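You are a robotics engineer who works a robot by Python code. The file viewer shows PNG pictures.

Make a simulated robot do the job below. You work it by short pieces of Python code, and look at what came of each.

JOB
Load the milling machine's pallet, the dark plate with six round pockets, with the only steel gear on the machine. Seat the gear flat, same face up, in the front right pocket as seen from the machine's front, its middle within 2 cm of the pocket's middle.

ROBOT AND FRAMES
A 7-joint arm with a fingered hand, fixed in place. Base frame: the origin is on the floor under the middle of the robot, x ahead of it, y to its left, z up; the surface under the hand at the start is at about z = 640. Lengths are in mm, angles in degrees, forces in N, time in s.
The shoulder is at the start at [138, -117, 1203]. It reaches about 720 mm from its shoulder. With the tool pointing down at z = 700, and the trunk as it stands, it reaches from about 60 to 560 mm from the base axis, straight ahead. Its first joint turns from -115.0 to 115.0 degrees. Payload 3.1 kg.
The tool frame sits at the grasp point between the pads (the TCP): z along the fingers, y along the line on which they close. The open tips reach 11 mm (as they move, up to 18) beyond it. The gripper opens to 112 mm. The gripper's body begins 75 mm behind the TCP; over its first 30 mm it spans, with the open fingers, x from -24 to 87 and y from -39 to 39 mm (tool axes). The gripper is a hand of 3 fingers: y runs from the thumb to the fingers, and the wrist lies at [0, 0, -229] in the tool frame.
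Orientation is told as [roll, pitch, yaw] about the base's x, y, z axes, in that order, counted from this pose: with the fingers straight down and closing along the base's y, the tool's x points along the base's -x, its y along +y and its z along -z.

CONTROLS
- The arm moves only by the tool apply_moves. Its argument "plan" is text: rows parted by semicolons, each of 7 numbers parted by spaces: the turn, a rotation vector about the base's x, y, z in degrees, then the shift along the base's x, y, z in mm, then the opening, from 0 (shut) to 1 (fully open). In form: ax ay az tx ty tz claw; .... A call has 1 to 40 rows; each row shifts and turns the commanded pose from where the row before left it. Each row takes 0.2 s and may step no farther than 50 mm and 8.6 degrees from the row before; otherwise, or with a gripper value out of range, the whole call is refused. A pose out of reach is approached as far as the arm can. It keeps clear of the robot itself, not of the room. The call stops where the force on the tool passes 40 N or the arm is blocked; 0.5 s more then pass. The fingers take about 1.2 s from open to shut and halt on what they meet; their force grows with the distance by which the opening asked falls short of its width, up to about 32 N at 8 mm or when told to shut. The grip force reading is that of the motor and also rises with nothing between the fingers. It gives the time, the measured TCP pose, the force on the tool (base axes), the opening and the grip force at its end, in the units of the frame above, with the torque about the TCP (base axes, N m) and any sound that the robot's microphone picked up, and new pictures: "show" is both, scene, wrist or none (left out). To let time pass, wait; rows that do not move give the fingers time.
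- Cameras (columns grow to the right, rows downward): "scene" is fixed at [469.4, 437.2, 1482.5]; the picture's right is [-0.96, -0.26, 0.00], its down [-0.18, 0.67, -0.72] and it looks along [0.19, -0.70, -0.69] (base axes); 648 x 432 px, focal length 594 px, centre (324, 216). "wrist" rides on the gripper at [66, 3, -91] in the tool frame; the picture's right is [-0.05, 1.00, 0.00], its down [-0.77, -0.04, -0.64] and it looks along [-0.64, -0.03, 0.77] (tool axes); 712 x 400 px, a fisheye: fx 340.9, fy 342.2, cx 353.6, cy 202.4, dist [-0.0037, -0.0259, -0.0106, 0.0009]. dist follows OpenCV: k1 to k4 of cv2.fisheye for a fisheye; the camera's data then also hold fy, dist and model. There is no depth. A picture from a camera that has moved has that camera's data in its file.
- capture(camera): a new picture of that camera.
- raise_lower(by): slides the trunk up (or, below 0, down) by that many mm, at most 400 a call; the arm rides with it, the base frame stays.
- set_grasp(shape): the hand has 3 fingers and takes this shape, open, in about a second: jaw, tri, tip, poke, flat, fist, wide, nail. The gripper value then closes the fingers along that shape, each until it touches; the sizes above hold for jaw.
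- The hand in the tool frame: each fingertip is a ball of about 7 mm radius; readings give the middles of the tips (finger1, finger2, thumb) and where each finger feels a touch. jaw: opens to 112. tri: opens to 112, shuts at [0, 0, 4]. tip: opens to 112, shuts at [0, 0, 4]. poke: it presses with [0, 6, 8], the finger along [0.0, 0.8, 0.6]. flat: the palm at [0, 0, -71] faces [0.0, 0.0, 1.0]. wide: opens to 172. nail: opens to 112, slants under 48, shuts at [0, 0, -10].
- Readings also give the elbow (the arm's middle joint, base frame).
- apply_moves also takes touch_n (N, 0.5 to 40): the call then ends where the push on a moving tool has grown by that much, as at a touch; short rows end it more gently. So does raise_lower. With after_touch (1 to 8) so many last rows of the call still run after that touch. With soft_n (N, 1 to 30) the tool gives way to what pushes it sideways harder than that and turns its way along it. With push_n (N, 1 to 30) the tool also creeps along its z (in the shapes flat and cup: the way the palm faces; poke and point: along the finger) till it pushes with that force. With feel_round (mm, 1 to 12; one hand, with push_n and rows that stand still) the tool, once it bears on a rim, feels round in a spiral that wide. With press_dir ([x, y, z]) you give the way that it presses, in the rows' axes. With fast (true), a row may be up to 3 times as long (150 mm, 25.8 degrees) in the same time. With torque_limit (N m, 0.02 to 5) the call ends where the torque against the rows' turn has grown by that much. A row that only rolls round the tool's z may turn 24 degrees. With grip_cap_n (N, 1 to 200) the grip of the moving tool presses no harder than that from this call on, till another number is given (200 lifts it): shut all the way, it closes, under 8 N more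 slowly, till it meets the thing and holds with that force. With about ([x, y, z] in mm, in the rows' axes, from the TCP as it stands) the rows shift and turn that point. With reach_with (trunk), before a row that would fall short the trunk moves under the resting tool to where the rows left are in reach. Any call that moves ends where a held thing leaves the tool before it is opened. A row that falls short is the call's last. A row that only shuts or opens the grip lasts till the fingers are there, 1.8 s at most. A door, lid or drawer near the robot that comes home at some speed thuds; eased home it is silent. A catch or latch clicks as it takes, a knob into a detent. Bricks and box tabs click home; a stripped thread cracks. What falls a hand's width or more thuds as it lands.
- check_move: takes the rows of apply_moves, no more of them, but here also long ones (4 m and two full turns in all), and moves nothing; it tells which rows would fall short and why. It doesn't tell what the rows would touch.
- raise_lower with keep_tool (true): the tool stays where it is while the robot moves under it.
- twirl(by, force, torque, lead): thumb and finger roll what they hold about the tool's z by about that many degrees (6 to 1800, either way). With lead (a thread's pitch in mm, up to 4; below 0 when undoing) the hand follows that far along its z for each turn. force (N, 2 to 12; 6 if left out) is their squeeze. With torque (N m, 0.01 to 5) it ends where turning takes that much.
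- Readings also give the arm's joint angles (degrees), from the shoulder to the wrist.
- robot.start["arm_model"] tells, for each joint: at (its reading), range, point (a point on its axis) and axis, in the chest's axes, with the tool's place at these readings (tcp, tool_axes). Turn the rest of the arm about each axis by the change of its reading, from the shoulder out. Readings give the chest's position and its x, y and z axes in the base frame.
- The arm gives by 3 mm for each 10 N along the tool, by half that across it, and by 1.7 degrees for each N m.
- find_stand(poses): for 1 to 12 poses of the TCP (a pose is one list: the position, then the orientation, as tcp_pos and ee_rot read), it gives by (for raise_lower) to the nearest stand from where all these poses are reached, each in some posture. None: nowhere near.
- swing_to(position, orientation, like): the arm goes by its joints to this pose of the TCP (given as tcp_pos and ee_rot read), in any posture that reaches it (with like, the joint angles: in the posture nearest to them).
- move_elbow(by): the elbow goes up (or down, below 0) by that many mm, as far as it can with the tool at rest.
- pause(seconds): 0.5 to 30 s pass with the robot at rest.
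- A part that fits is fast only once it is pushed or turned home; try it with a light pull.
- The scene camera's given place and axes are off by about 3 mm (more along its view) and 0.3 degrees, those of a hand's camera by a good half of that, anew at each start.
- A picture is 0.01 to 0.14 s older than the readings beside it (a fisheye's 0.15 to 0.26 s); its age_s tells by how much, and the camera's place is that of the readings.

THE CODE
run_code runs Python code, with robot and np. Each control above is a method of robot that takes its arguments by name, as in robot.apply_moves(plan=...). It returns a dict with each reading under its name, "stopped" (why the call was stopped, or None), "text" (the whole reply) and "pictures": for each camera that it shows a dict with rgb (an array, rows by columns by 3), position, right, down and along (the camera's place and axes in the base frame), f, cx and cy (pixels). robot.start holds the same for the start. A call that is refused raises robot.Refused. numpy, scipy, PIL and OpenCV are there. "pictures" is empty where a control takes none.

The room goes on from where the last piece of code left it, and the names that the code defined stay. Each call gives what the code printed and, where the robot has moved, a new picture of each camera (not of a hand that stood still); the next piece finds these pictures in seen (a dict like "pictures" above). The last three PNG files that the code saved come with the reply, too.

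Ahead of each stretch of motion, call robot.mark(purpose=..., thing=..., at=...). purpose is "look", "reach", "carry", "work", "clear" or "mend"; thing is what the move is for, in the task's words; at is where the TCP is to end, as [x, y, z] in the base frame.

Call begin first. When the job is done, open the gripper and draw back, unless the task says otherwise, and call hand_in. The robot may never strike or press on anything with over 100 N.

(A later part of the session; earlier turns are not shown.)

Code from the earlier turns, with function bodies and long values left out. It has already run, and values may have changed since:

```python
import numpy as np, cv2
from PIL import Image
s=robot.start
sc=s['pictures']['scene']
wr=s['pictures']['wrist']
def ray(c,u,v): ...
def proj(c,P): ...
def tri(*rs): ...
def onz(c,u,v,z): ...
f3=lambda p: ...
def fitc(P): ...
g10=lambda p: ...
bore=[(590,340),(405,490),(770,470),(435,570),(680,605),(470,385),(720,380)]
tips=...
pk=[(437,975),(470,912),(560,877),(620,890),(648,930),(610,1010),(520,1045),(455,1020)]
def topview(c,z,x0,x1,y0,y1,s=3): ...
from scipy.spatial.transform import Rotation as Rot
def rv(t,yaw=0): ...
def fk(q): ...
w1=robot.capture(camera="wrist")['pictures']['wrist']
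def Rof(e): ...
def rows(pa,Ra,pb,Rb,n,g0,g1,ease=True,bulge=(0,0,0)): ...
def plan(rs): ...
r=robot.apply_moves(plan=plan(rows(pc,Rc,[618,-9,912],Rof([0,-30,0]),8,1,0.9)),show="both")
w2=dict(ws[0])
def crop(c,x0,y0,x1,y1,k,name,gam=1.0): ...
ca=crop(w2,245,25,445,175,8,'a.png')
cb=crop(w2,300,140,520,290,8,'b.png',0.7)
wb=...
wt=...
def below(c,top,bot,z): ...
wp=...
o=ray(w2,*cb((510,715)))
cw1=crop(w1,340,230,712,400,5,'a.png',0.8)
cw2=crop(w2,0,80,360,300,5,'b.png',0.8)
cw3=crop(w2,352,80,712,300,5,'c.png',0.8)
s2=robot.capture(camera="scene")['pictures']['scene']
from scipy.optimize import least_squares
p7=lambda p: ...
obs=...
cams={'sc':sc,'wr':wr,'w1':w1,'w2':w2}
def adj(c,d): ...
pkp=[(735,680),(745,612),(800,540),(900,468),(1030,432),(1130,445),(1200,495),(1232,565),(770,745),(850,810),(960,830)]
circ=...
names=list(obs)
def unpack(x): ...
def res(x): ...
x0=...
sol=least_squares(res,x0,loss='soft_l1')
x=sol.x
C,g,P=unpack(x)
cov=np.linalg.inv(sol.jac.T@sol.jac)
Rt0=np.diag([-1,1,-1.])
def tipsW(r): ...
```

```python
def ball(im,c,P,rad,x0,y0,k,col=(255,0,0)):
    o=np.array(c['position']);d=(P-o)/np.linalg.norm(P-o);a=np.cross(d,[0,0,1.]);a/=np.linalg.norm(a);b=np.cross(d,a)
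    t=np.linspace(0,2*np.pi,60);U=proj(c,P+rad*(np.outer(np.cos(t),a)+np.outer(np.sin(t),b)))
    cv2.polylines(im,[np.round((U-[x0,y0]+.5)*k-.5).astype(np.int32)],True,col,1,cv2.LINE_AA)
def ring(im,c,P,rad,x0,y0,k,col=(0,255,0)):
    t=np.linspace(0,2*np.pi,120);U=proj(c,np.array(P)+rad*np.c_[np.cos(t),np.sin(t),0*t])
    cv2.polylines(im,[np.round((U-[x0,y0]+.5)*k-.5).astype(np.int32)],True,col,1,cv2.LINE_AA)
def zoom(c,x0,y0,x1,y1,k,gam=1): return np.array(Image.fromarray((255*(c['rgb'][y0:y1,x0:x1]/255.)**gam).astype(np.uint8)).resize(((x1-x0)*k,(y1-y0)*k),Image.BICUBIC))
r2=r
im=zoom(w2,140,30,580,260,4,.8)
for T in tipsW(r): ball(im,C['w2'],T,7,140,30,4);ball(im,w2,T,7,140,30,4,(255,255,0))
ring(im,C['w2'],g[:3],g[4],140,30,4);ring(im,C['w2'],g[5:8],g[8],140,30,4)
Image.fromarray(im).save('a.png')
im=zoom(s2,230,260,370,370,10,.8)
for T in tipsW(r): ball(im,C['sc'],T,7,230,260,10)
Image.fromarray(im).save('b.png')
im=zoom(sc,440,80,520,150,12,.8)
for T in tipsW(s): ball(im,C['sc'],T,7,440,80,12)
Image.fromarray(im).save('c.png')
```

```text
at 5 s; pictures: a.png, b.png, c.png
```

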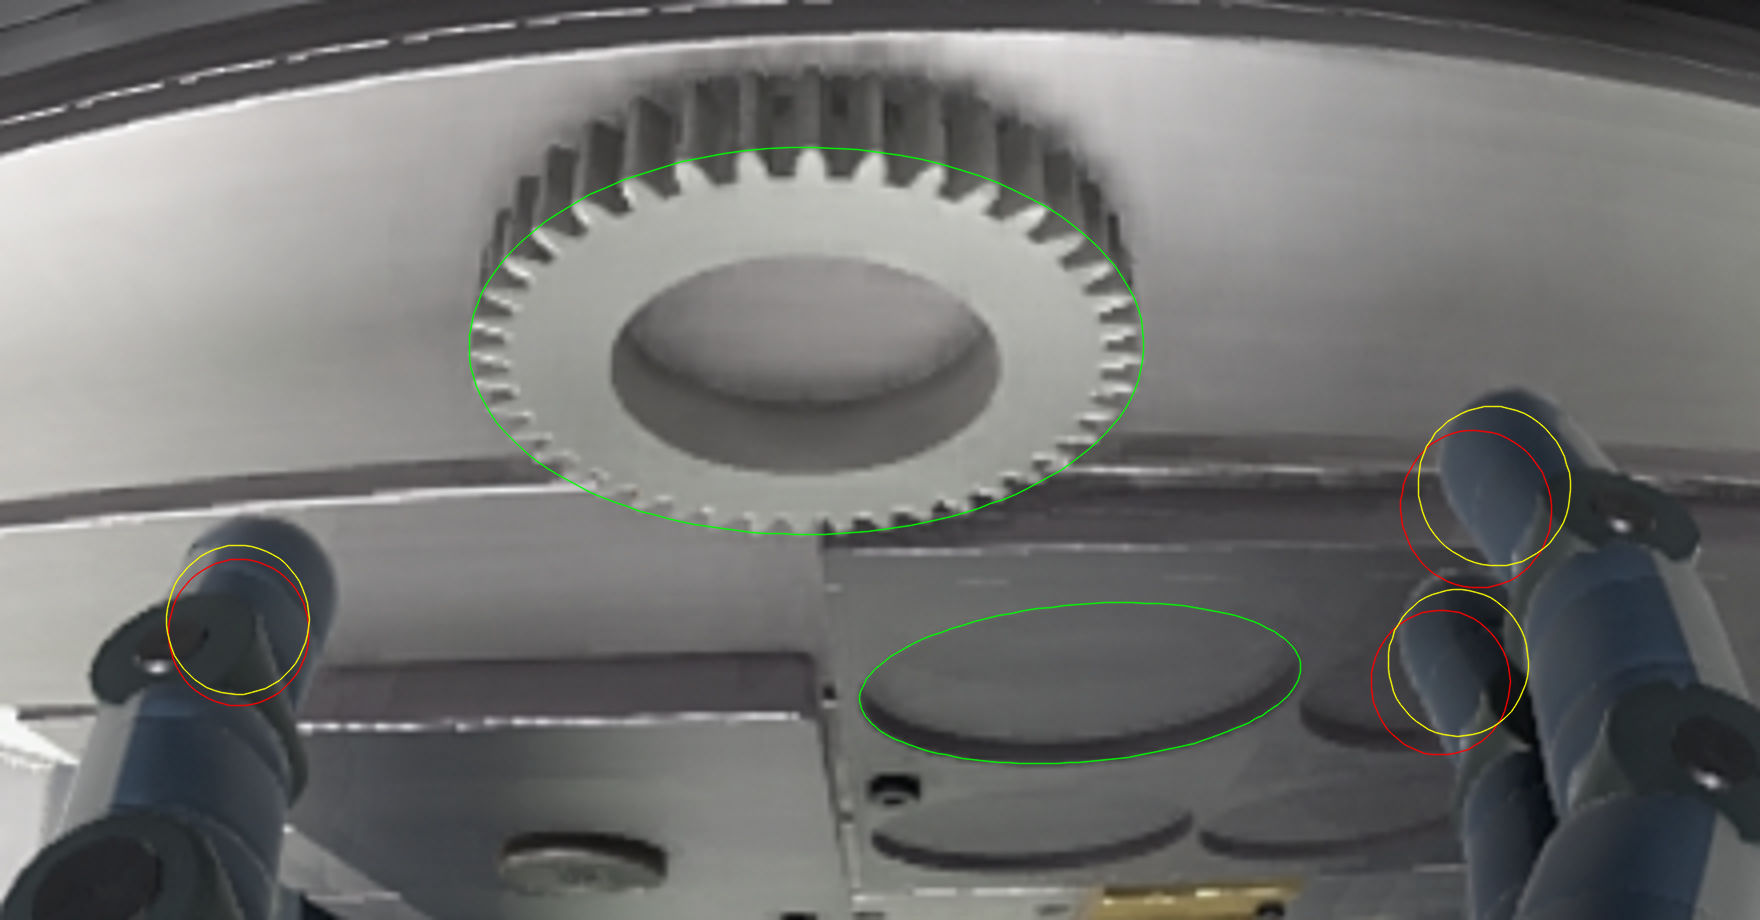

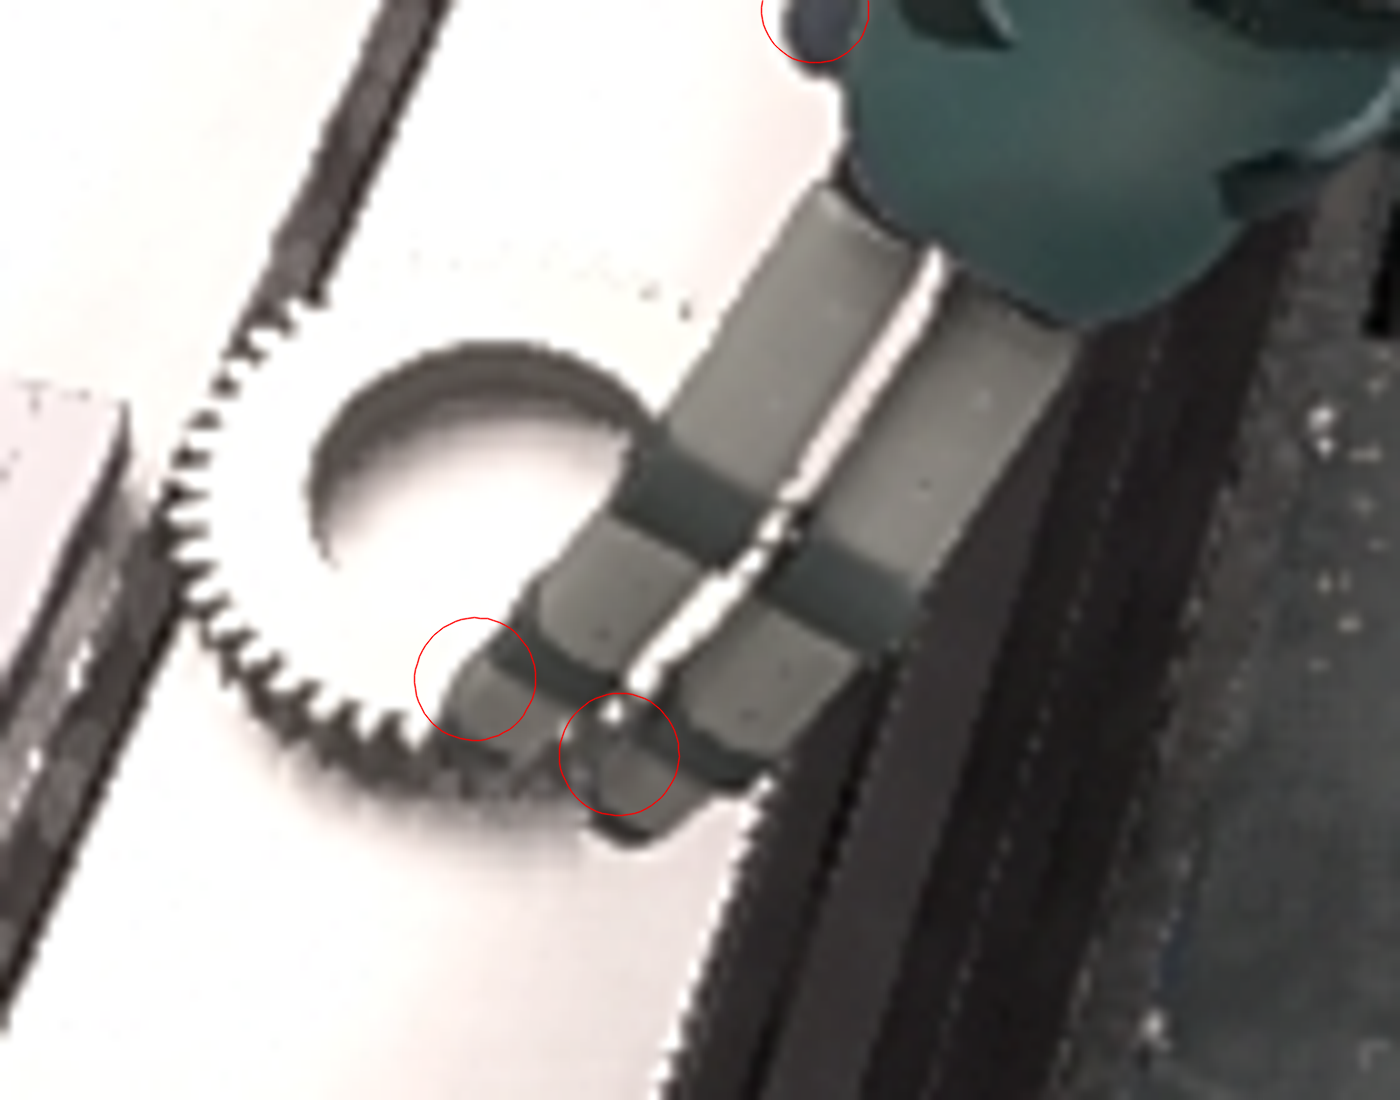

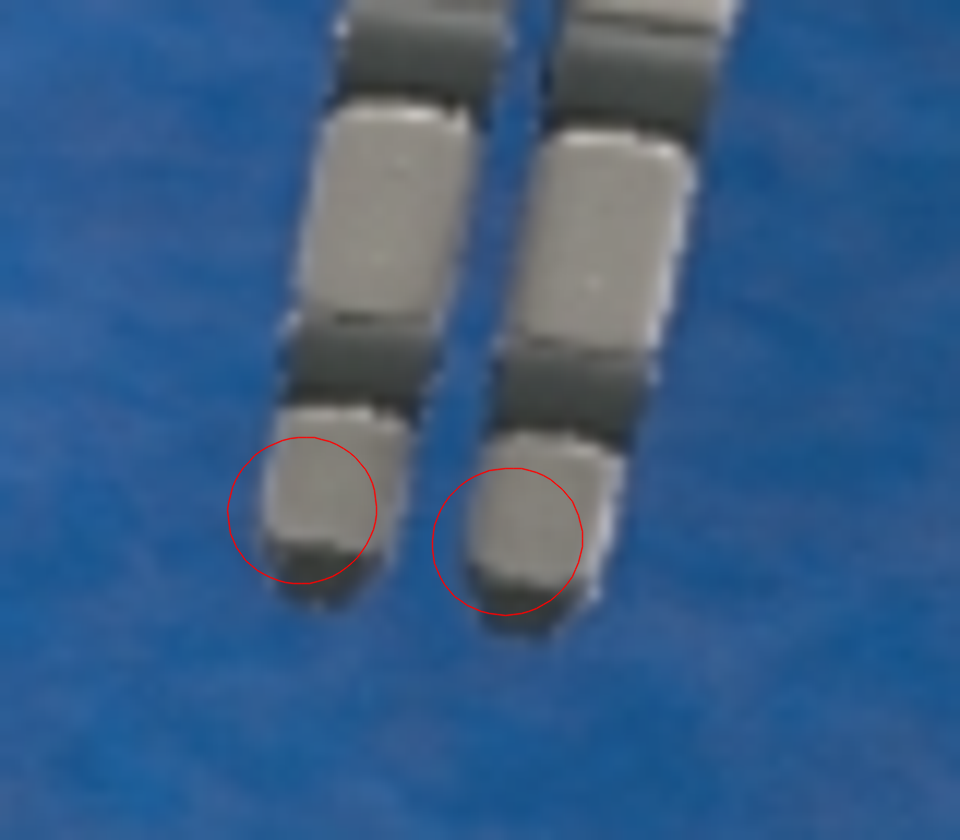

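```python
uz=lambda p,x0,y0,k:(x0+(p[0]+.5)/k-.5,y0+(p[1]+.5)/k-.5)
known=[('w2',tipsW(r2)[i],uz(p,140,30,4),2.0) for i,p in enumerate([(1510,462),(1468,637),(262,588)])]
known+=[('sc',tipsW(r2)[i],uz(p,230,260,10),0.8) for i,p in enumerate([(637,788),(495,715),(828,20)])]
known+=[('sc',tipsW(s)[i],uz(p,440,80,12),0.8) for i,p in enumerate([(533,568),(327,540)])]
def res2(x):
    C,g,P=unpack(x)
    return np.concatenate([res(x)]+[(proj(C[k],Q)[0]-uv)/sd for k,Q,uv,sd in known])
sol=least_squares(res2,x,loss='soft_l1');x=sol.x;C,g,P=unpack(x)
print(sol.cost,x[:6],x[6:12],x[-18:]);print('gear',g[:5],'pocket',g[5:])
print('sd',np.sqrt(np.diag(np.linalg.inv(sol.jac.T@sol.jac)))[12:21])
print({n:P[i].round(1).tolist() for i,n in enumerate(names)})
print([(proj(C[k],Q)[0]-uv).round(1) for k,Q,uv,sd in known])
print('gear th',below(C['w2'],ca((785,333)),ca((785,175)),g[2]),below(C['w2'],ca((770,992)),ca((770,850)),g[2]),'pocket depth',below(C['w2'],cb((820,650)),cb((820,605)),g[7]),'plate',below(C['w2'],cb((200,425)),cb((200,552)),P[1,2]), onz(C['w2'],*cb((350,560)),P[1,2]+14))
```

```text
40.01513045275077 [-1.46 -5.87  8.02  0.2   0.08  0.26] [-1.21  3.03 -0.65  0.09  0.07 -0.27] [ 0.08 -0.1  -0.26 -0.02  0.11 -0.03 -0.03  0.39  0.01 -0.05  0.    0.04 -0.14 -0.09  0.19  0.21 -0.07 -0.08]
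gear [655.09 -14.92 863.47  23.92  41.12] pocket [770.09  32.4  862.56  44.3 ]
sd [0.66 0.56 0.55 0.16 0.22 1.03 0.67 0.69 0.25]
{'A': [632.6, -204.7, 856.3], 'B': [610.8, -232.4, 850.8], 'C': [740.6, -137.4, 851.0], 'D': [790.0, -153.1, 871.8], 'E': [870.1, -90.2, 874.3], 'F': [961.5, -38.6, 872.8], 'G': [825.0, -5.6, 867.2], 'H': [827.4, -220.1, 850.9], 'I': [877.6, -219.3, 850.9], 'J': [690.0, -232.7, 851.0], 'K': [630.2, 245.0, 859.1], 'L': [705.2, -15.2, 861.9], 'M': [704.0, 263.2, 863.1]}
[array([-1.4,  0.7]), array([0. , 1.3]), array([-2.3,  0.8]), array([-0.1,  0.2]), array([-0.4, -0. ]), array([0.2, 1.8]), array([-0. ,  0.2]), array([-0. , -0.1])]
gear th (np.float64(11.6), array([614. , -11.7, 863.5])) (np.float64(11.6), array([678.8, -16.6, 863.5])) pocket depth (np.float64(5.4), array([815.8,  30.7, 862.6])) plate (np.float64(-13.7), array([771.6, -36.2, 850.8])) [774.34 -21.08 864.75]
at 5 s; pictures: none, as the robot has not moved
```

```python
RT=Rot.from_matrix(Rt0)
def ori(t,yaw,a=5.6): return Rof([0,-t,yaw])*RT*Rot.from_euler('z',a,degrees=True)*RT.inv()
def tcp_for(Pm,R,m=(4.8,-0.6,4.2)): return np.array(Pm)-(R*RT).apply(m)
Rg=ori(34,0);pg=tcp_for([655.1,-14.9,862.5],Rg);print(pg,Rg.as_euler('xyz',degrees=True))
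print('tips at pinch',pg+(Rg*RT).apply([[9.5,47.6,4],[-10,47.6,4],[0.1,-48.6,4.4]]),'cam corner',pg+(Rg*RT).apply([[87,39,-75],[87,-39,-75]]))
pc=np.array(r['tcp_pos']);Rc=Rof(r['ee_rot'])
rs=rows(pc,Rc,pg,Rg,6,0.9,0.86,bulge=(4,-1,2))
Rp=ori(34,-12);pp_=tcp_for([770.1,32.4,867],Rp)
print(robot.check_move(plan=plan(rs+rows(pg,Rg,pg+[0,0,35],Rg,1,1,1)+rows(pg+[0,0,35],Rg,pp_+[0,0,25],Rp,3,1,1)+rows(pp_+[0,0,25],Rp,pp_,Rp,1,1,1)))['text'])
robot.mark(purpose="reach",thing="steel gear",at=pg.round(1).tolist())
r=robot.apply_moves(plan=plan(rs),show="both");print(r['text']);print(tipsW(r))
def cap(n=3,cam="wrist"):
    ws=[robot.capture(camera=cam)['pictures'][cam] for _ in range(n)]
    w=dict(ws[-1]);w['rgb']=np.mean([w['rgb'] for w in ws],0).round().astype(np.uint8);return w
w3=cap();r3=r;c3=adj(w3,x[6:12])
im=zoom(w3,140,60,580,300,4,.8)
for T in tipsW(r): ball(im,c3,T,7,140,60,4)
ring(im,c3,g[:3],g[4],140,60,4);ring(im,c3,g[:3],g[3],140,60,4);ring(im,c3,g[5:8],g[8],140,60,4)
Image.fromarray(im).save('a.png')
```

```text
[656.76 -14.77 868.69] [  3.77 -33.82  -6.75]
tips at pinch [[655.01  33.53 862.68]
 [671.1   31.63 873.53]
 [655.21 -63.13 862.33]] cam corner [[546.19  32.53 884.57]
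 [539.88 -45.1  880.32]]
every row is in reach
fingertips at the last pose, as now bent (base frame): [[781.0, 89.0, 870.0], [796.0, 83.0, 881.0], [755.0, -24.0, 870.0]]
t: 7.1
tcp_pos: [655.6, -15.2, 871.1]
ee_rot: [3.8, -33.8, -6.8]
wrist_force: [0.2, 0.4, 1.2]
wrist_torque: [0.0, 0.02, 0.02]
finger_gap: 97.3
grasp_force: 0.0
shape: tip
fingertips: [[8.8, 54.6, 4.2], [-9.5, 55.3, 3.3], [0.3, -56.3, 3.5]]
joint angles: [33.7, -43.8, 44.3, 97.7, -52.5, 7.1, -23.7]
elbow: [363.2, -43.7, 1219.8]
joints allow a turn about the tool's z of: [230.0, -250.0]
trunk travel left (down, up): [-650.0, 340.0]
chest position: [1.7, 1.0, 1074.9]
chest axes: [[1.0, 0.0, -0.0019], [0.0, 1.0, -0.0005], [0.0019, 0.0005, 1.0]]
[[655.14  40.   865.73]
 [669.79  38.9  876.69]
 [652.72 -71.2  864.93]]
at 7 s; pictures: scene, wrist, a.png
```

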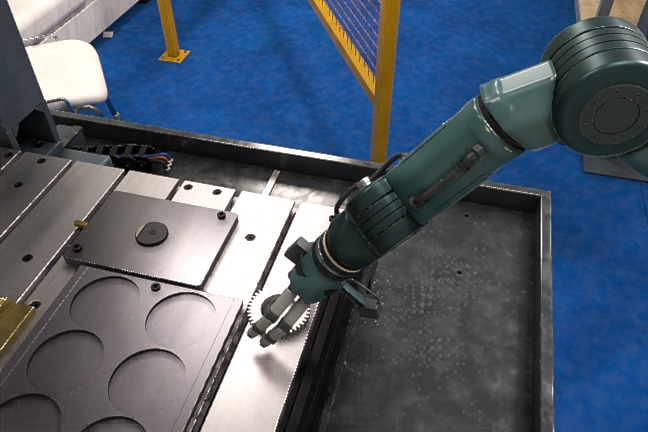

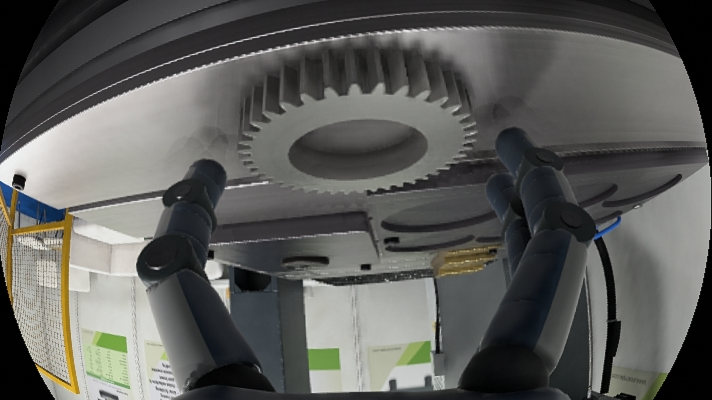

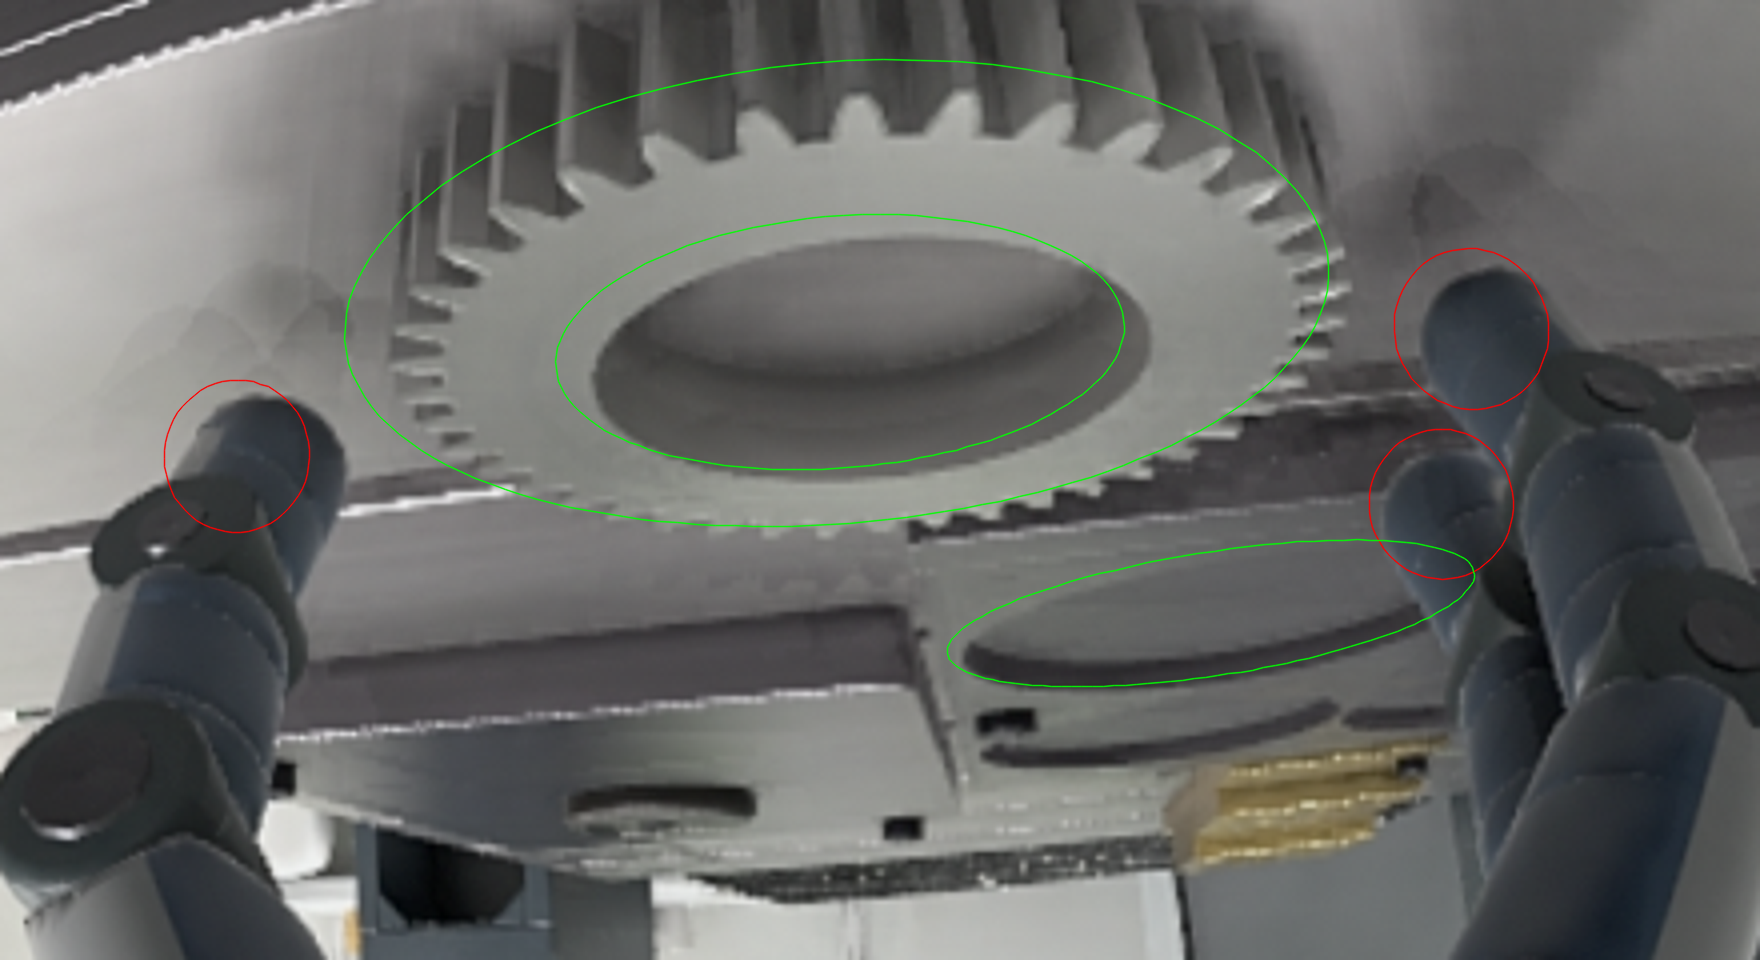

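```python
q=robot.capture(camera="wrist");print(q['text'])
def camtool(c,r): 
    R=(Rof(r['ee_rot'])*RT);return R.inv().apply(np.array(c['position'])-r['tcp_pos']),R.inv().apply(c['along']),R.inv().apply(c['right'])
print(camtool(wr,s));print(camtool(w2,r2),camtool(r2['pictures']['wrist'],r2));print(camtool(w3,r3),camtool(r3['pictures']['wrist'],r3))
print(w3['position'],r3['pictures']['wrist']['position'],seen['wrist']['position'],q['pictures']['wrist']['position'])
cc=crop(w3,225,30,495,215,7,'a.png',.8)
```

```text
taken
(array([ 66.36,   3.74, -89.58]), array([-0.64, -0.03,  0.77]), array([-0.05,  1.  ,  0.  ]))
(array([ 67.77,   3.09, -91.79]), array([-0.64, -0.03,  0.77]), array([-0.05,  1.  , -0.  ])) (array([ 67.77,   3.09, -91.79]), array([-0.64, -0.03,  0.77]), array([-0.05,  1.  , -0.  ]))
(array([ 65.53,   4.88, -90.56]), array([-0.64, -0.03,  0.77]), array([-0.04,  1.  , -0.  ])) (array([ 65.53,   4.88, -90.56]), array([-0.64, -0.03,  0.77]), array([-0.04,  1.  , -0.  ]))
[551.3  -3.9 910. ] [551.3  -3.9 910. ] [551.3  -3.9 910. ] [551.3  -3.9 910. ]
at 7 s; pictures: a.png
```

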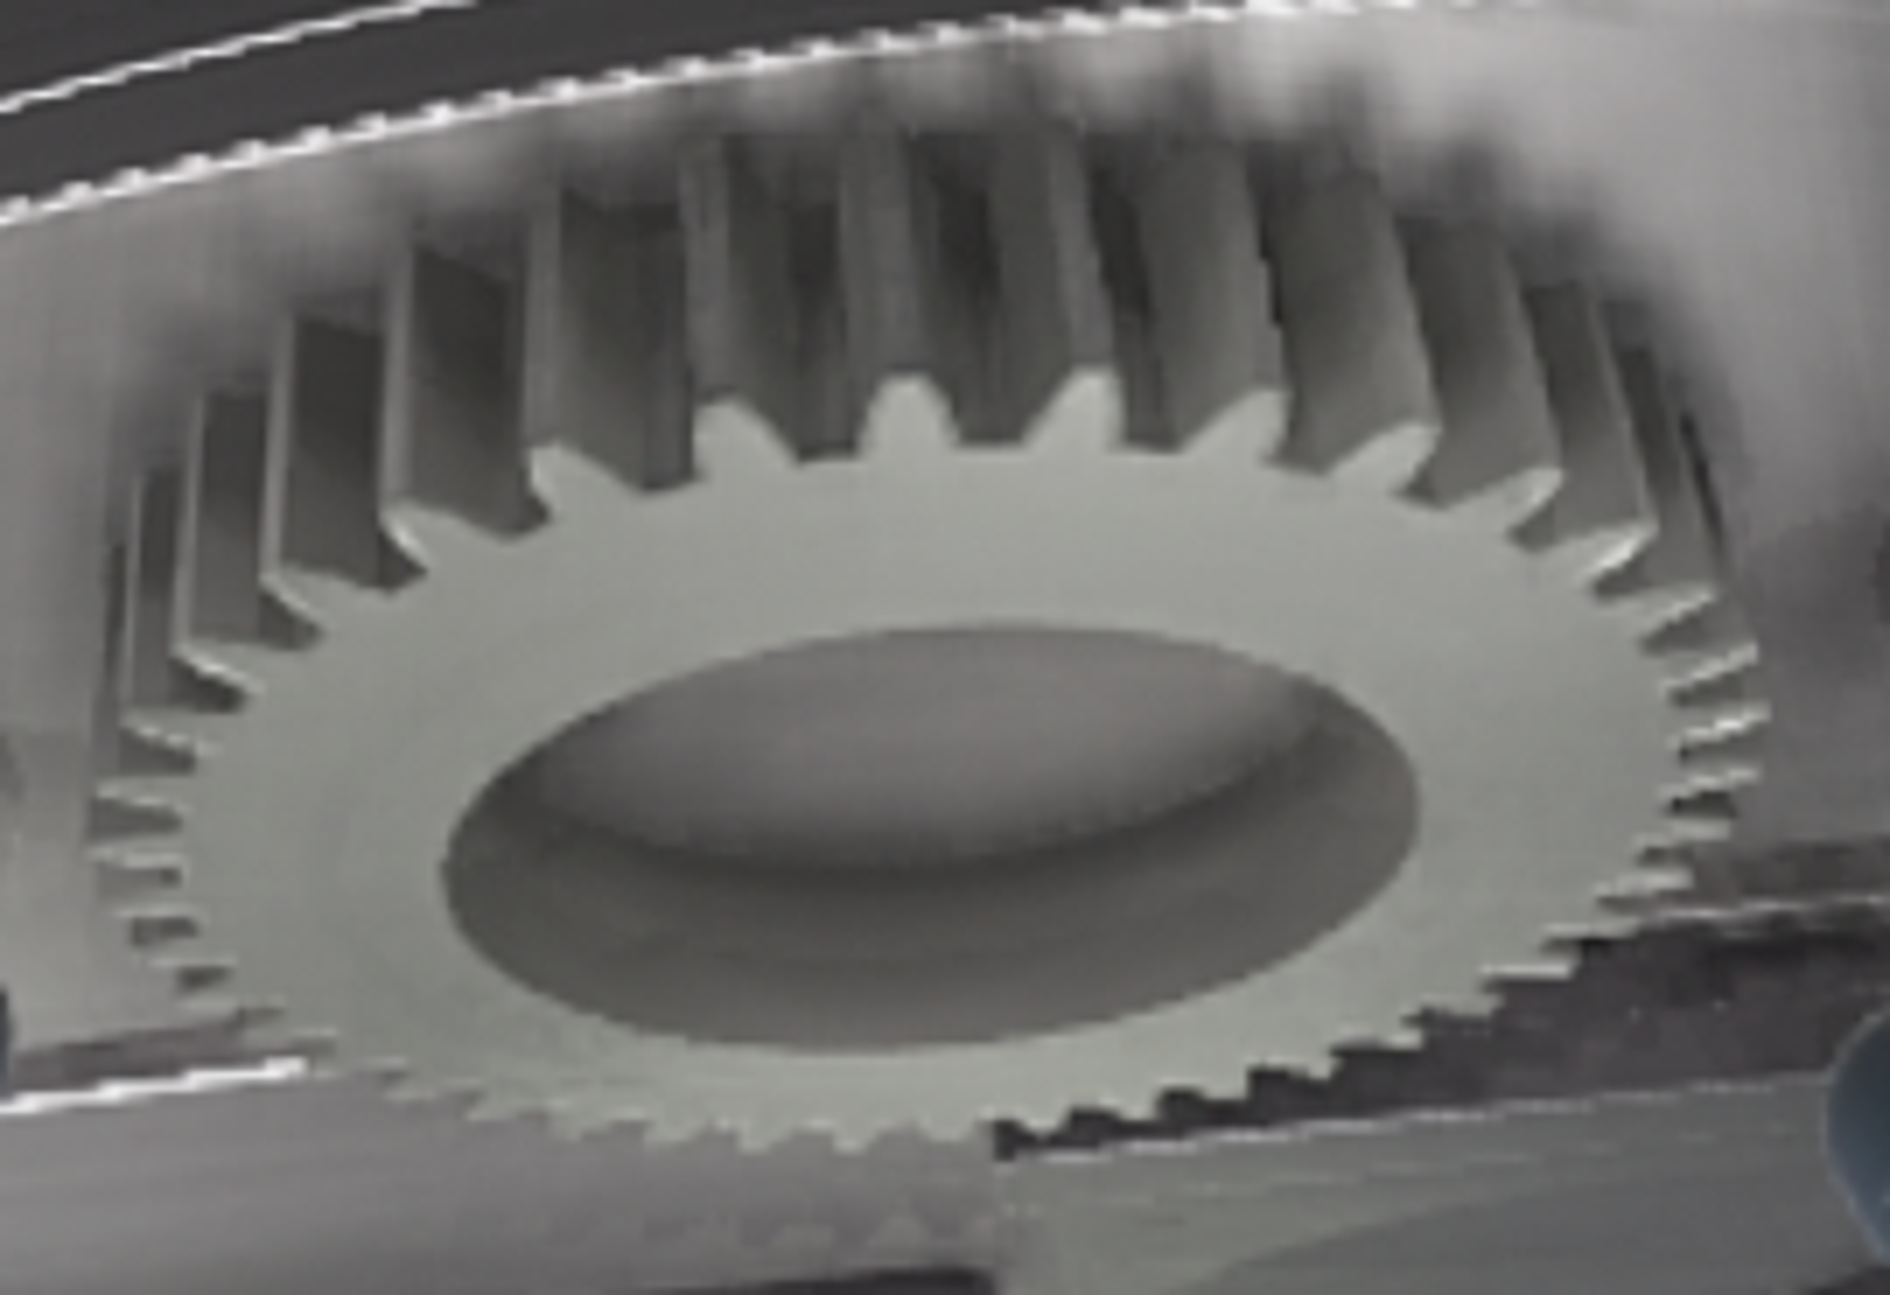

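```python
w3b=[(441,870),(470,815),(560,740),(700,672),(850,635),(1010,622),(1170,638),(1310,682),(1395,740),(1420,805),(1385,880),(1280,958),(1100,1025),(870,1054),(660,1035),(510,970)]
w3t=[(902,372),(1095,367),(1272,390),(1428,425),(1558,470),(1655,527),(1718,592),(1760,652),(1768,713),(722,400),(542,445),(385,510),(262,578),(172,652),(122,720),(95,790),(90,855),(760,1148),(850,1152),(665,1143),(1045,1134),(1230,1100),(1410,1047),(1570,972)]
circ['bore']['w3']=[cc(p) for p in w3b];circ['tips']['w3']=[cc(p) for p in w3t]
ua=lambda p:uz(p,140,60,4)
circ['pk']['w3']=[ua(p) for p in [(963,655),(1010,679),(1100,685),(1200,678),(1300,660),(1400,632)]]
obs['G']['w3']=ua((1008,727));obs['F']['w3']=ua((903,838));obs['D']['w3']=None;del obs['D']['w3'];obs['L']['w3']=ua((910,542))
rd={'wr':s,'w2':r2,'w3':r3,'w1':{'tcp_pos':[451.5,-227.8,938.9],'ee_rot':[0.2,0.1,-0.1]}}
wc={'wr':wr,'w1':w1,'w2':w2,'w3':w3}
Acam=np.mean([(Rof(rd[k]['ee_rot'])*RT).inv().apply(np.array([wc[k]['right'],wc[k]['down'],wc[k]['along']])) for k in wc],0)
pcam=np.array([66.3,3.3,-90.8])
def toolcam(d): 
    c=dict(wr);c['position']=pcam;c['right'],c['down'],c['along']=Acam;return adj(c,d)
def worldcam(ct,p,R,img=None):
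    c=dict(ct);c['position']=p+R.apply(ct['position'])
    for a in('right','down','along'): c[a]=R.apply(ct[a])
    if img is not None:c['rgb']=img
    return c
def toolpose(r,w):
    R=Rof(r['ee_rot'])*RT;return (np.array(r['tcp_pos'])+np.array(w['position'])-R.apply(pcam))/2,R
tp={k:toolpose(rd[k],wc[k]) for k in wc}
tipobs=[('w2',0,uz((1510,462),140,30,4)),('w2',1,uz((1468,637),140,30,4)),('w2',2,uz((262,588),140,30,4)),('w3',0,ua((1497,343))),('w3',1,ua((1452,520))),('w3',2,ua((272,470)))]
tipsc=[('w2',i,uz(p,230,260,10)) for i,p in enumerate([(637,788),(495,715)])]+[('wr',i,uz(p,440,80,12)) for i,p in enumerate([(533,568),(327,540)])]
def ft(k): 
    f=np.array(rd[k]['fingertips']);f[:,0]=0.5*f[:,0]+0.5*np.array([9.8,-9.8,0]);f[:,2]=0.5*f[:,2]+0.5*np.array([4,4,3.5]);return f
def unpack3(x):
    C={'sc':adj(sc,x[:6])};ct=toolcam(x[6:12]);D=x[-6*len(wc):].reshape(-1,6);TP={}
    for i,k in enumerate(wc):
        TP[k]=(tp[k][0]+D[i,:3],Rot.from_rotvec(np.radians(D[i,3:]))*tp[k][1]);C[k]=worldcam(ct,*TP[k],wc[k]['rgb'])
    return C,x[12:21],x[21:21+3*len(names)].reshape(-1,3),ct,TP,D
def cres(c,cen,rr,pts,n=(0,0,1)):
    a=np.linspace(0,2*np.pi,361);n=np.array(n,float);n/=np.linalg.norm(n);e1=np.cross([0,1,0],n);e1/=np.linalg.norm(e1);e2=np.cross(n,e1)
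    U=proj(c,np.array(cen)+rr*(np.outer(np.cos(a),e1)+np.outer(np.sin(a),e2)));R=[]
    for p in pts:
        j=np.argmin(((U[:-1]-p)**2).sum(1));t=U[j+1]-U[j-1 if j else -2];t/=np.linalg.norm(t);e=p-U[j];R.append(e[0]*t[1]-e[1]*t[0])
    return np.array(R)
def res3(x):
    C,g,P,ct,TP,D=unpack3(x);R=[x[:6]/[3,3,5,.3,.3,.3],x[6:12]/[1.8,1.8,1.8,.18,.18,.18],(D/[.8,.8,.8,.12,.12,.12]).ravel()]
    for i,n in enumerate(names):
        for k,uv in obs[n].items(): R.append((proj(C[k],P[i])[0]-uv)/0.6)
    for n,(cen,rr) in {'bore':(g[:3],g[3]),'tips':(g[:3],g[4]),'pk':(g[5:8],g[8])}.items():
        for k,pts in circ[n].items(): R.append(cres(C[k],cen,rr,pts)/0.6)
    zt=[P[names.index(n),2] for n in 'BCHIJ'];R.append((np.array(zt)-np.mean(zt))/0.5)
    for k,i,uv in tipobs: R.append((proj(ct,ft(k)[i])[0]-uv)/2.5)
    for k,i,uv in tipsc: R.append((proj(C['sc'],TP[k][0]+TP[k][1].apply(ft(k)[i]))[0]-uv)/0.9)
    return np.concatenate(R)
sol=least_squares(res3,np.r_[x[:-18],np.zeros(24)],loss='soft_l1');X=sol.x;C,g,P,ct,TP,D=unpack3(X)
print(sol.cost,len(sol.fun),X[:6],X[6:12]);print(D);print('gear',g[:5],'pocket',g[5:],'table',P[1,2])
print([(proj(ct,ft(k)[i])[0]-uv).round(1) for k,i,uv in tipobs])
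T3=TP['w3'][0]+TP['w3'][1].apply(ft('w3'));print('tool',TP['w3'][0],'tips',T3,'rel gear top',T3-g[:3])
print('th',below(C['w3'],cc((870,1054)),cc((850,875)),g[2]),below(C['w3'],cc((385,510)),cc((402,248)),g[2]))
im=zoom(w3,140,60,580,300,4,.8)
for T in T3: ball(im,C['w3'],T,7,140,60,4)
ring(im,C['w3'],g[:3],g[4],140,60,4);ring(im,C['w3'],g[:3],g[3],140,60,4);ring(im,C['w3'],g[5:8],g[8],140,60,4)
Image.fromarray(im).save('a.png')
```

```text
51.551283436041054 278 [-1.42 -4.11  4.62  0.31  0.07  0.2 ] [-1.57  2.09 -1.85  0.1  -0.05 -0.25]
[[-0.35  0.01  0.64  0.02 -0.08  0.07]
 [ 0.47 -0.06  0.04 -0.04  0.01  0.  ]
 [ 0.57  1.12 -0.58 -0.03  0.41 -0.04]
 [-1.32 -0.55 -0.14  0.03 -0.01  0.02]]
gear [655.09 -14.29 862.83  23.94  41.13] pocket [771.32  32.81 860.89  44.4 ] table 849.6857140671209
[array([-0.3, -0.1]), array([1. , 0.5]), array([-2.4,  1. ]), array([-2. ,  0.3]), array([ 0.8, -0.4]), array([-1. ,  0.7])]
tool [654.72 -14.99 871.12] tips [[653.78  40.26 865.58]
 [669.22  39.09 876.54]
 [651.99 -71.   865.  ]] rel gear top [[ -1.31  54.55   2.76]
 [ 14.13  53.38  13.71]
 [ -3.11 -56.72   2.18]]
th (np.float64(11.6), array([678.6, -20.7, 862.8])) (np.float64(12.6), array([617.3, -30.3, 862.8]))
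at 7 s; pictures: a.png
```

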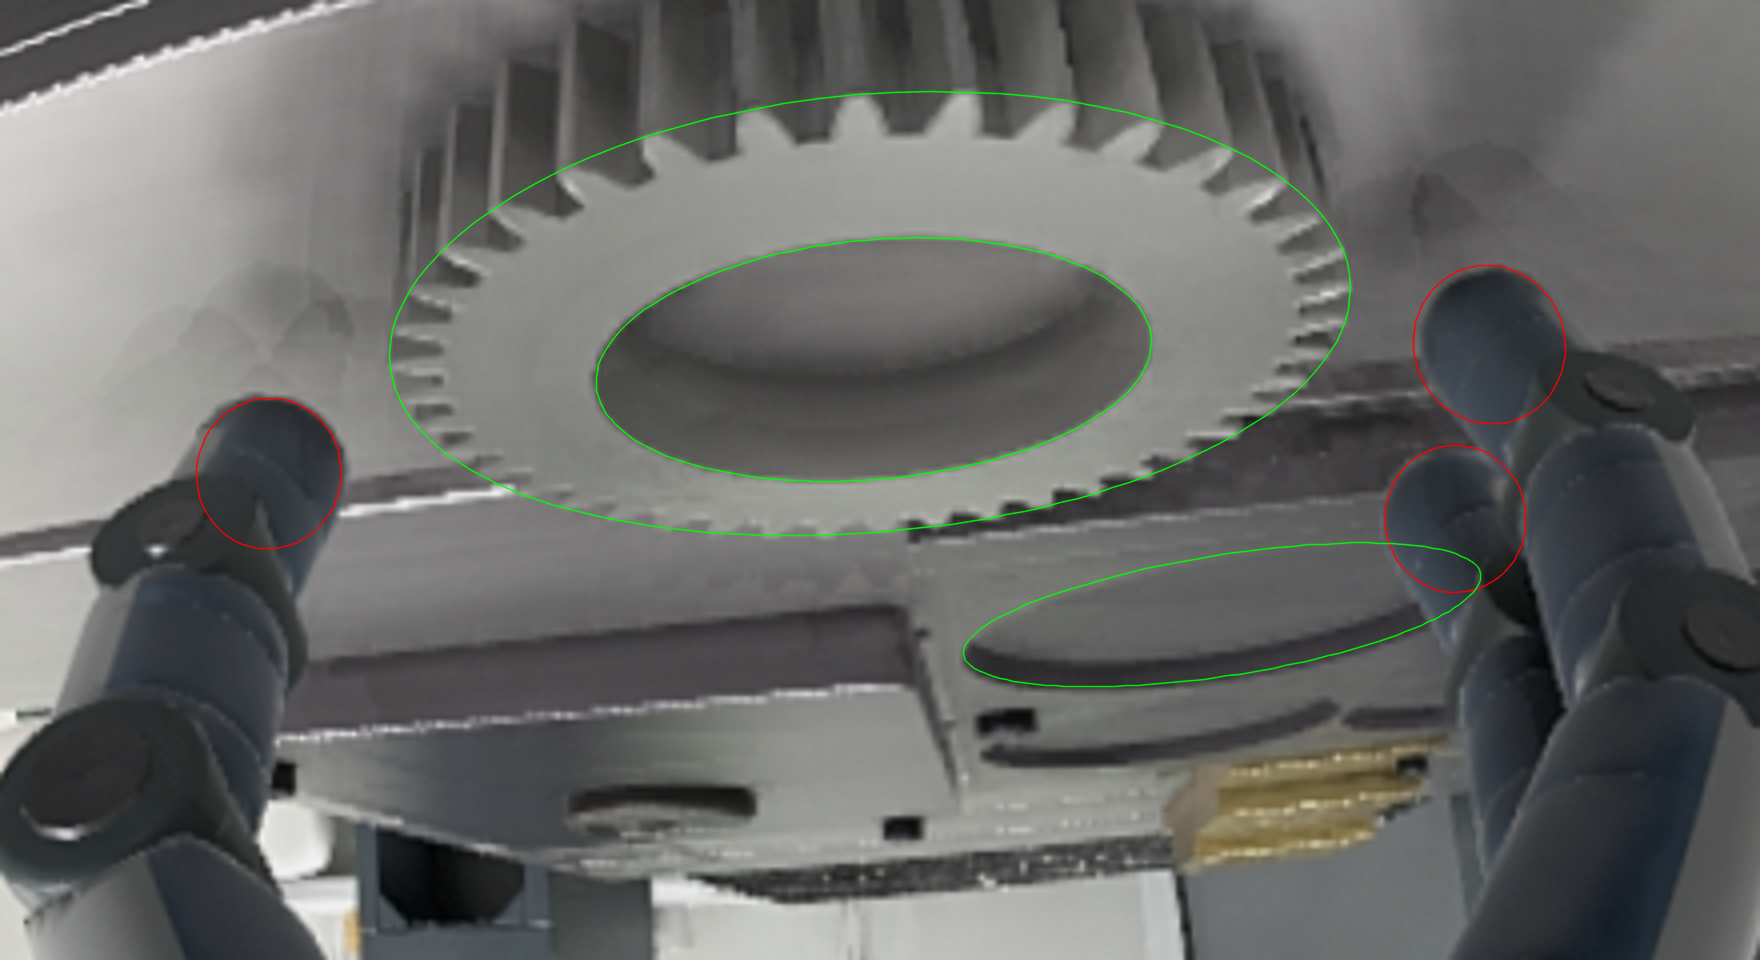

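```python
robot.mark(purpose="reach",thing="steel gear",at=[657,-14,866])
r=robot.apply_moves(plan="0 0 0 1.3 0.6 -3 0.83; 0 0 0 0.9 0.4 -2.1 0.80; 0 0 0 0 0 0 0.76; 0 0 0 0 0 0 0.72; 0 0 0 0 0 0 0.67; 0 0 0 0 0 0 0.67",show="both");print(r['text']);print(tipsW(r))
w4=cap();r4=r
p4,R4=toolpose(r,w4);c4=worldcam(ct,p4,R4,w4['rgb'])
im=zoom(w4,140,40,580,300,4,.8)
for T in r['fingertips']: ball(im,c4,p4+R4.apply(T),7,140,40,4)
ring(im,c4,g[:3],g[4],140,40,4);ring(im,c4,g[:3],g[3],140,40,4)
Image.fromarray(im).save('a.png');print(p4)
```

```text
t: 9.8
tcp_pos: [657.1, -14.9, 865.8]
ee_rot: [3.7, -33.8, -6.8]
wrist_force: [1.1, 0.3, 0.2]
mean force: [0.42, -0.15, 0.14]
wrist_torque: [-0.04, 0.0, 0.0]
finger_gap: 73.5
grasp_force: 3.5
shape: tip
fingertips: [[9.4, 46.1, 3.7], [-10.3, 38.3, 4.3], [-0.1, -45.4, 4.5]]
touch: [[9.9, 42.2, 4.0], -, [0.3, -39.3, 3.2]]
joint angles: [35.0, -45.6, 45.7, 96.4, -54.0, 7.3, -21.9]
elbow: [361.1, -46.9, 1214.5]
joints allow a turn about the tool's z of: [230.0, -250.0]
trunk travel left (down, up): [-650.0, 340.0]
chest position: [2.0, 0.9, 1074.9]
chest axes: [[1.0, 0.0, -0.0021], [0.0, 1.0, -0.0004], [0.0021, 0.0004, 1.0]]
[[655.22  31.9  859.97]
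 [671.16  22.19 870.02]
 [655.95 -60.1  859.69]]
[657.24 -14.53 865.65]
at 10 s; pictures: scene, wrist, a.png
```

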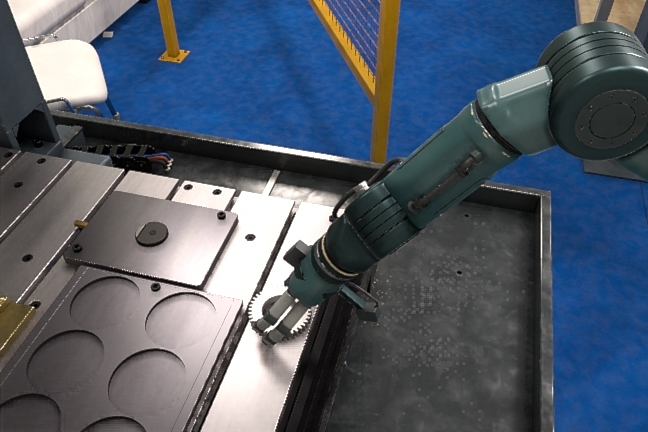

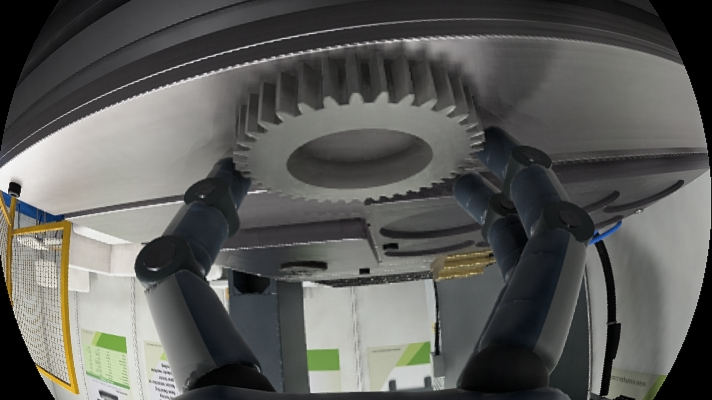

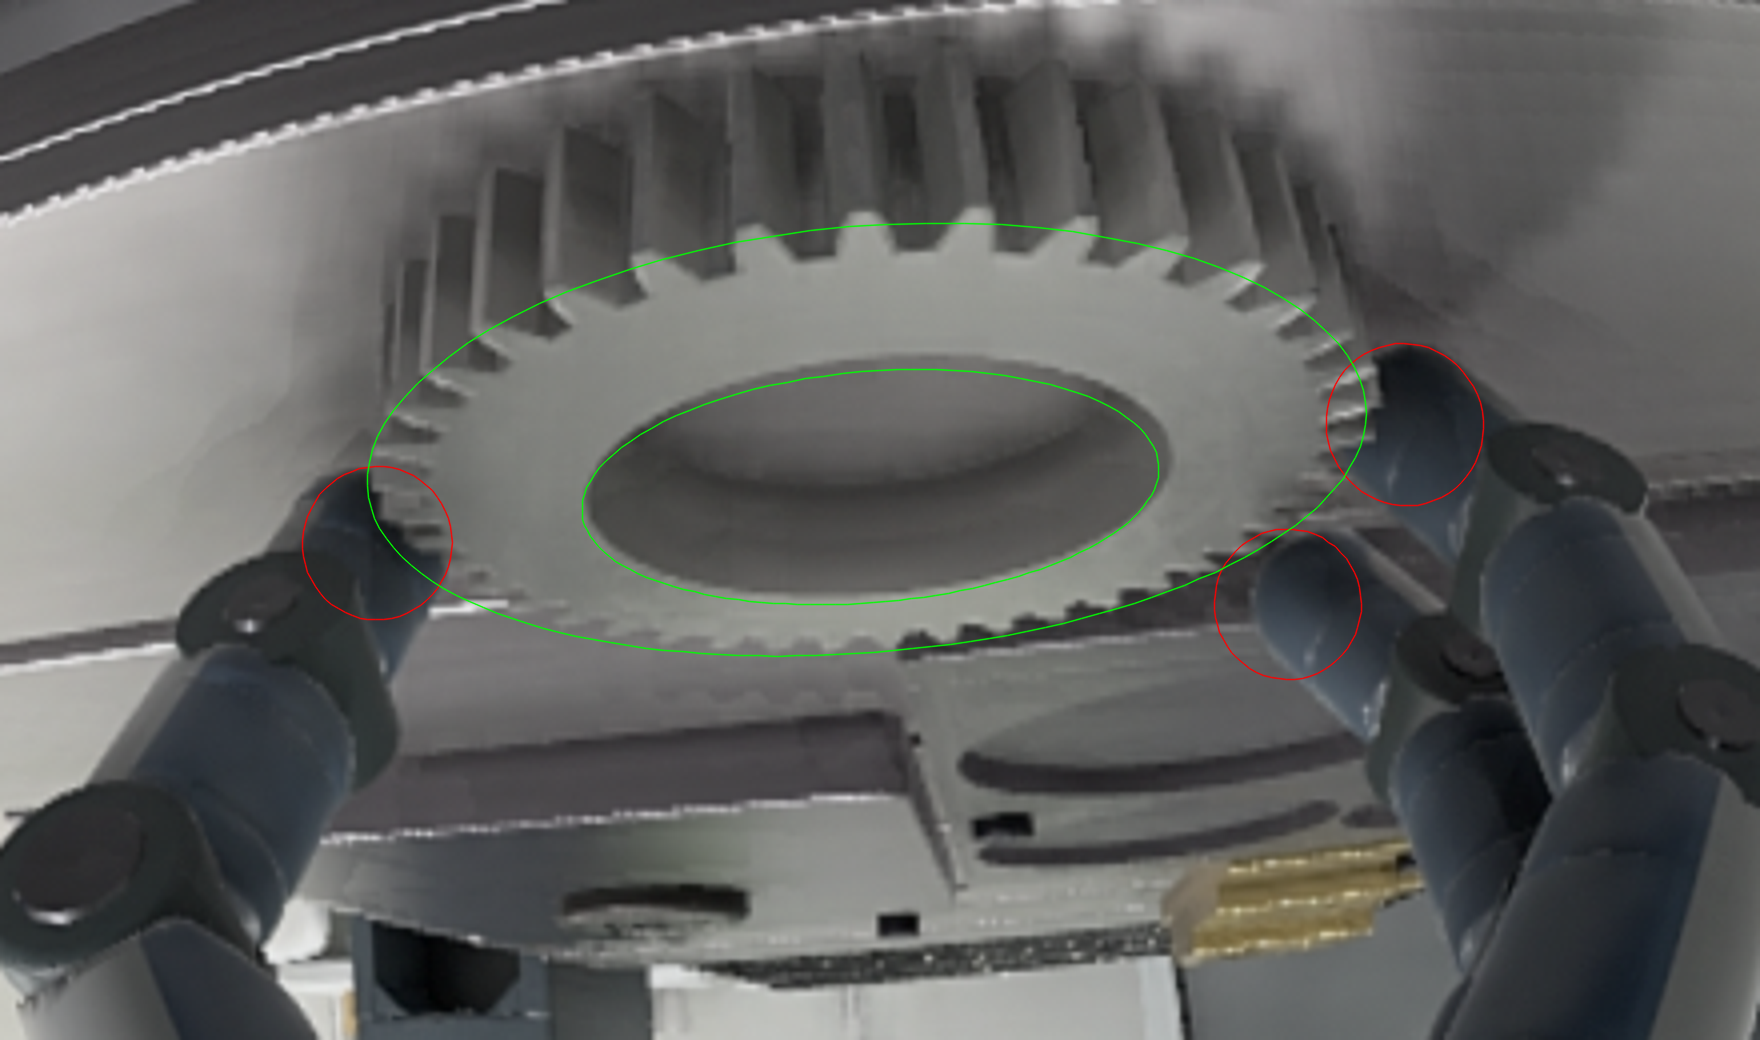

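```python
r=robot.apply_moves(plan="0 0 0 0 0 0 0.62; 0 0 0 0 0 0 0.57",show="both");print(r['text']);print(tipsW(r))
w5=cap();r5=r
p5,R5=toolpose(r,w5);c5=worldcam(ct,p5,R5,w5['rgb'])
im=zoom(w5,140,40,580,300,4,.8)
for T in r['fingertips']: ball(im,c5,p5+R5.apply(T),7,140,40,4)
ring(im,c5,g[:3],g[4],140,40,4);ring(im,c5,g[:3],g[3],140,40,4)
Image.fromarray(im).save('a.png');print(p5)
```

```text
t: 10.7
tcp_pos: [657.1, -15.0, 865.9]
ee_rot: [3.8, -33.8, -6.9]
wrist_force: [0.0, 1.0, -0.2]
mean force: [0.32, -0.17, -0.07]
wrist_torque: [0.05, -0.02, 0.01]
finger_gap: 67.8
grasp_force: 21.4
shape: tip
fingertips: [[10.3, 45.0, 4.3], [-9.7, 36.5, 4.9], [0.7, -43.0, 3.7]]
touch: [[9.9, 42.7, 3.8], [-5.9, 38.2, 11.5], [0.8, -38.8, 1.9]]
joint angles: [35.0, -45.5, 45.6, 96.4, -53.9, 7.2, -21.9]
elbow: [361.1, -46.9, 1214.5]
joints allow a turn about the tool's z of: [230.0, -250.0]
trunk travel left (down, up): [-650.0, 340.0]
chest position: [1.9, 1.0, 1074.9]
chest axes: [[1.0, 0.0, -0.0021], [0.0, 1.0, -0.0004], [0.0021, 0.0004, 1.0]]
[[654.75  30.8  859.08]
 [670.88  20.34 869.24]
 [655.01 -57.72 860.07]]
[657.24 -14.69 865.71]
at 11 s; pictures: scene, wrist, a.png
```

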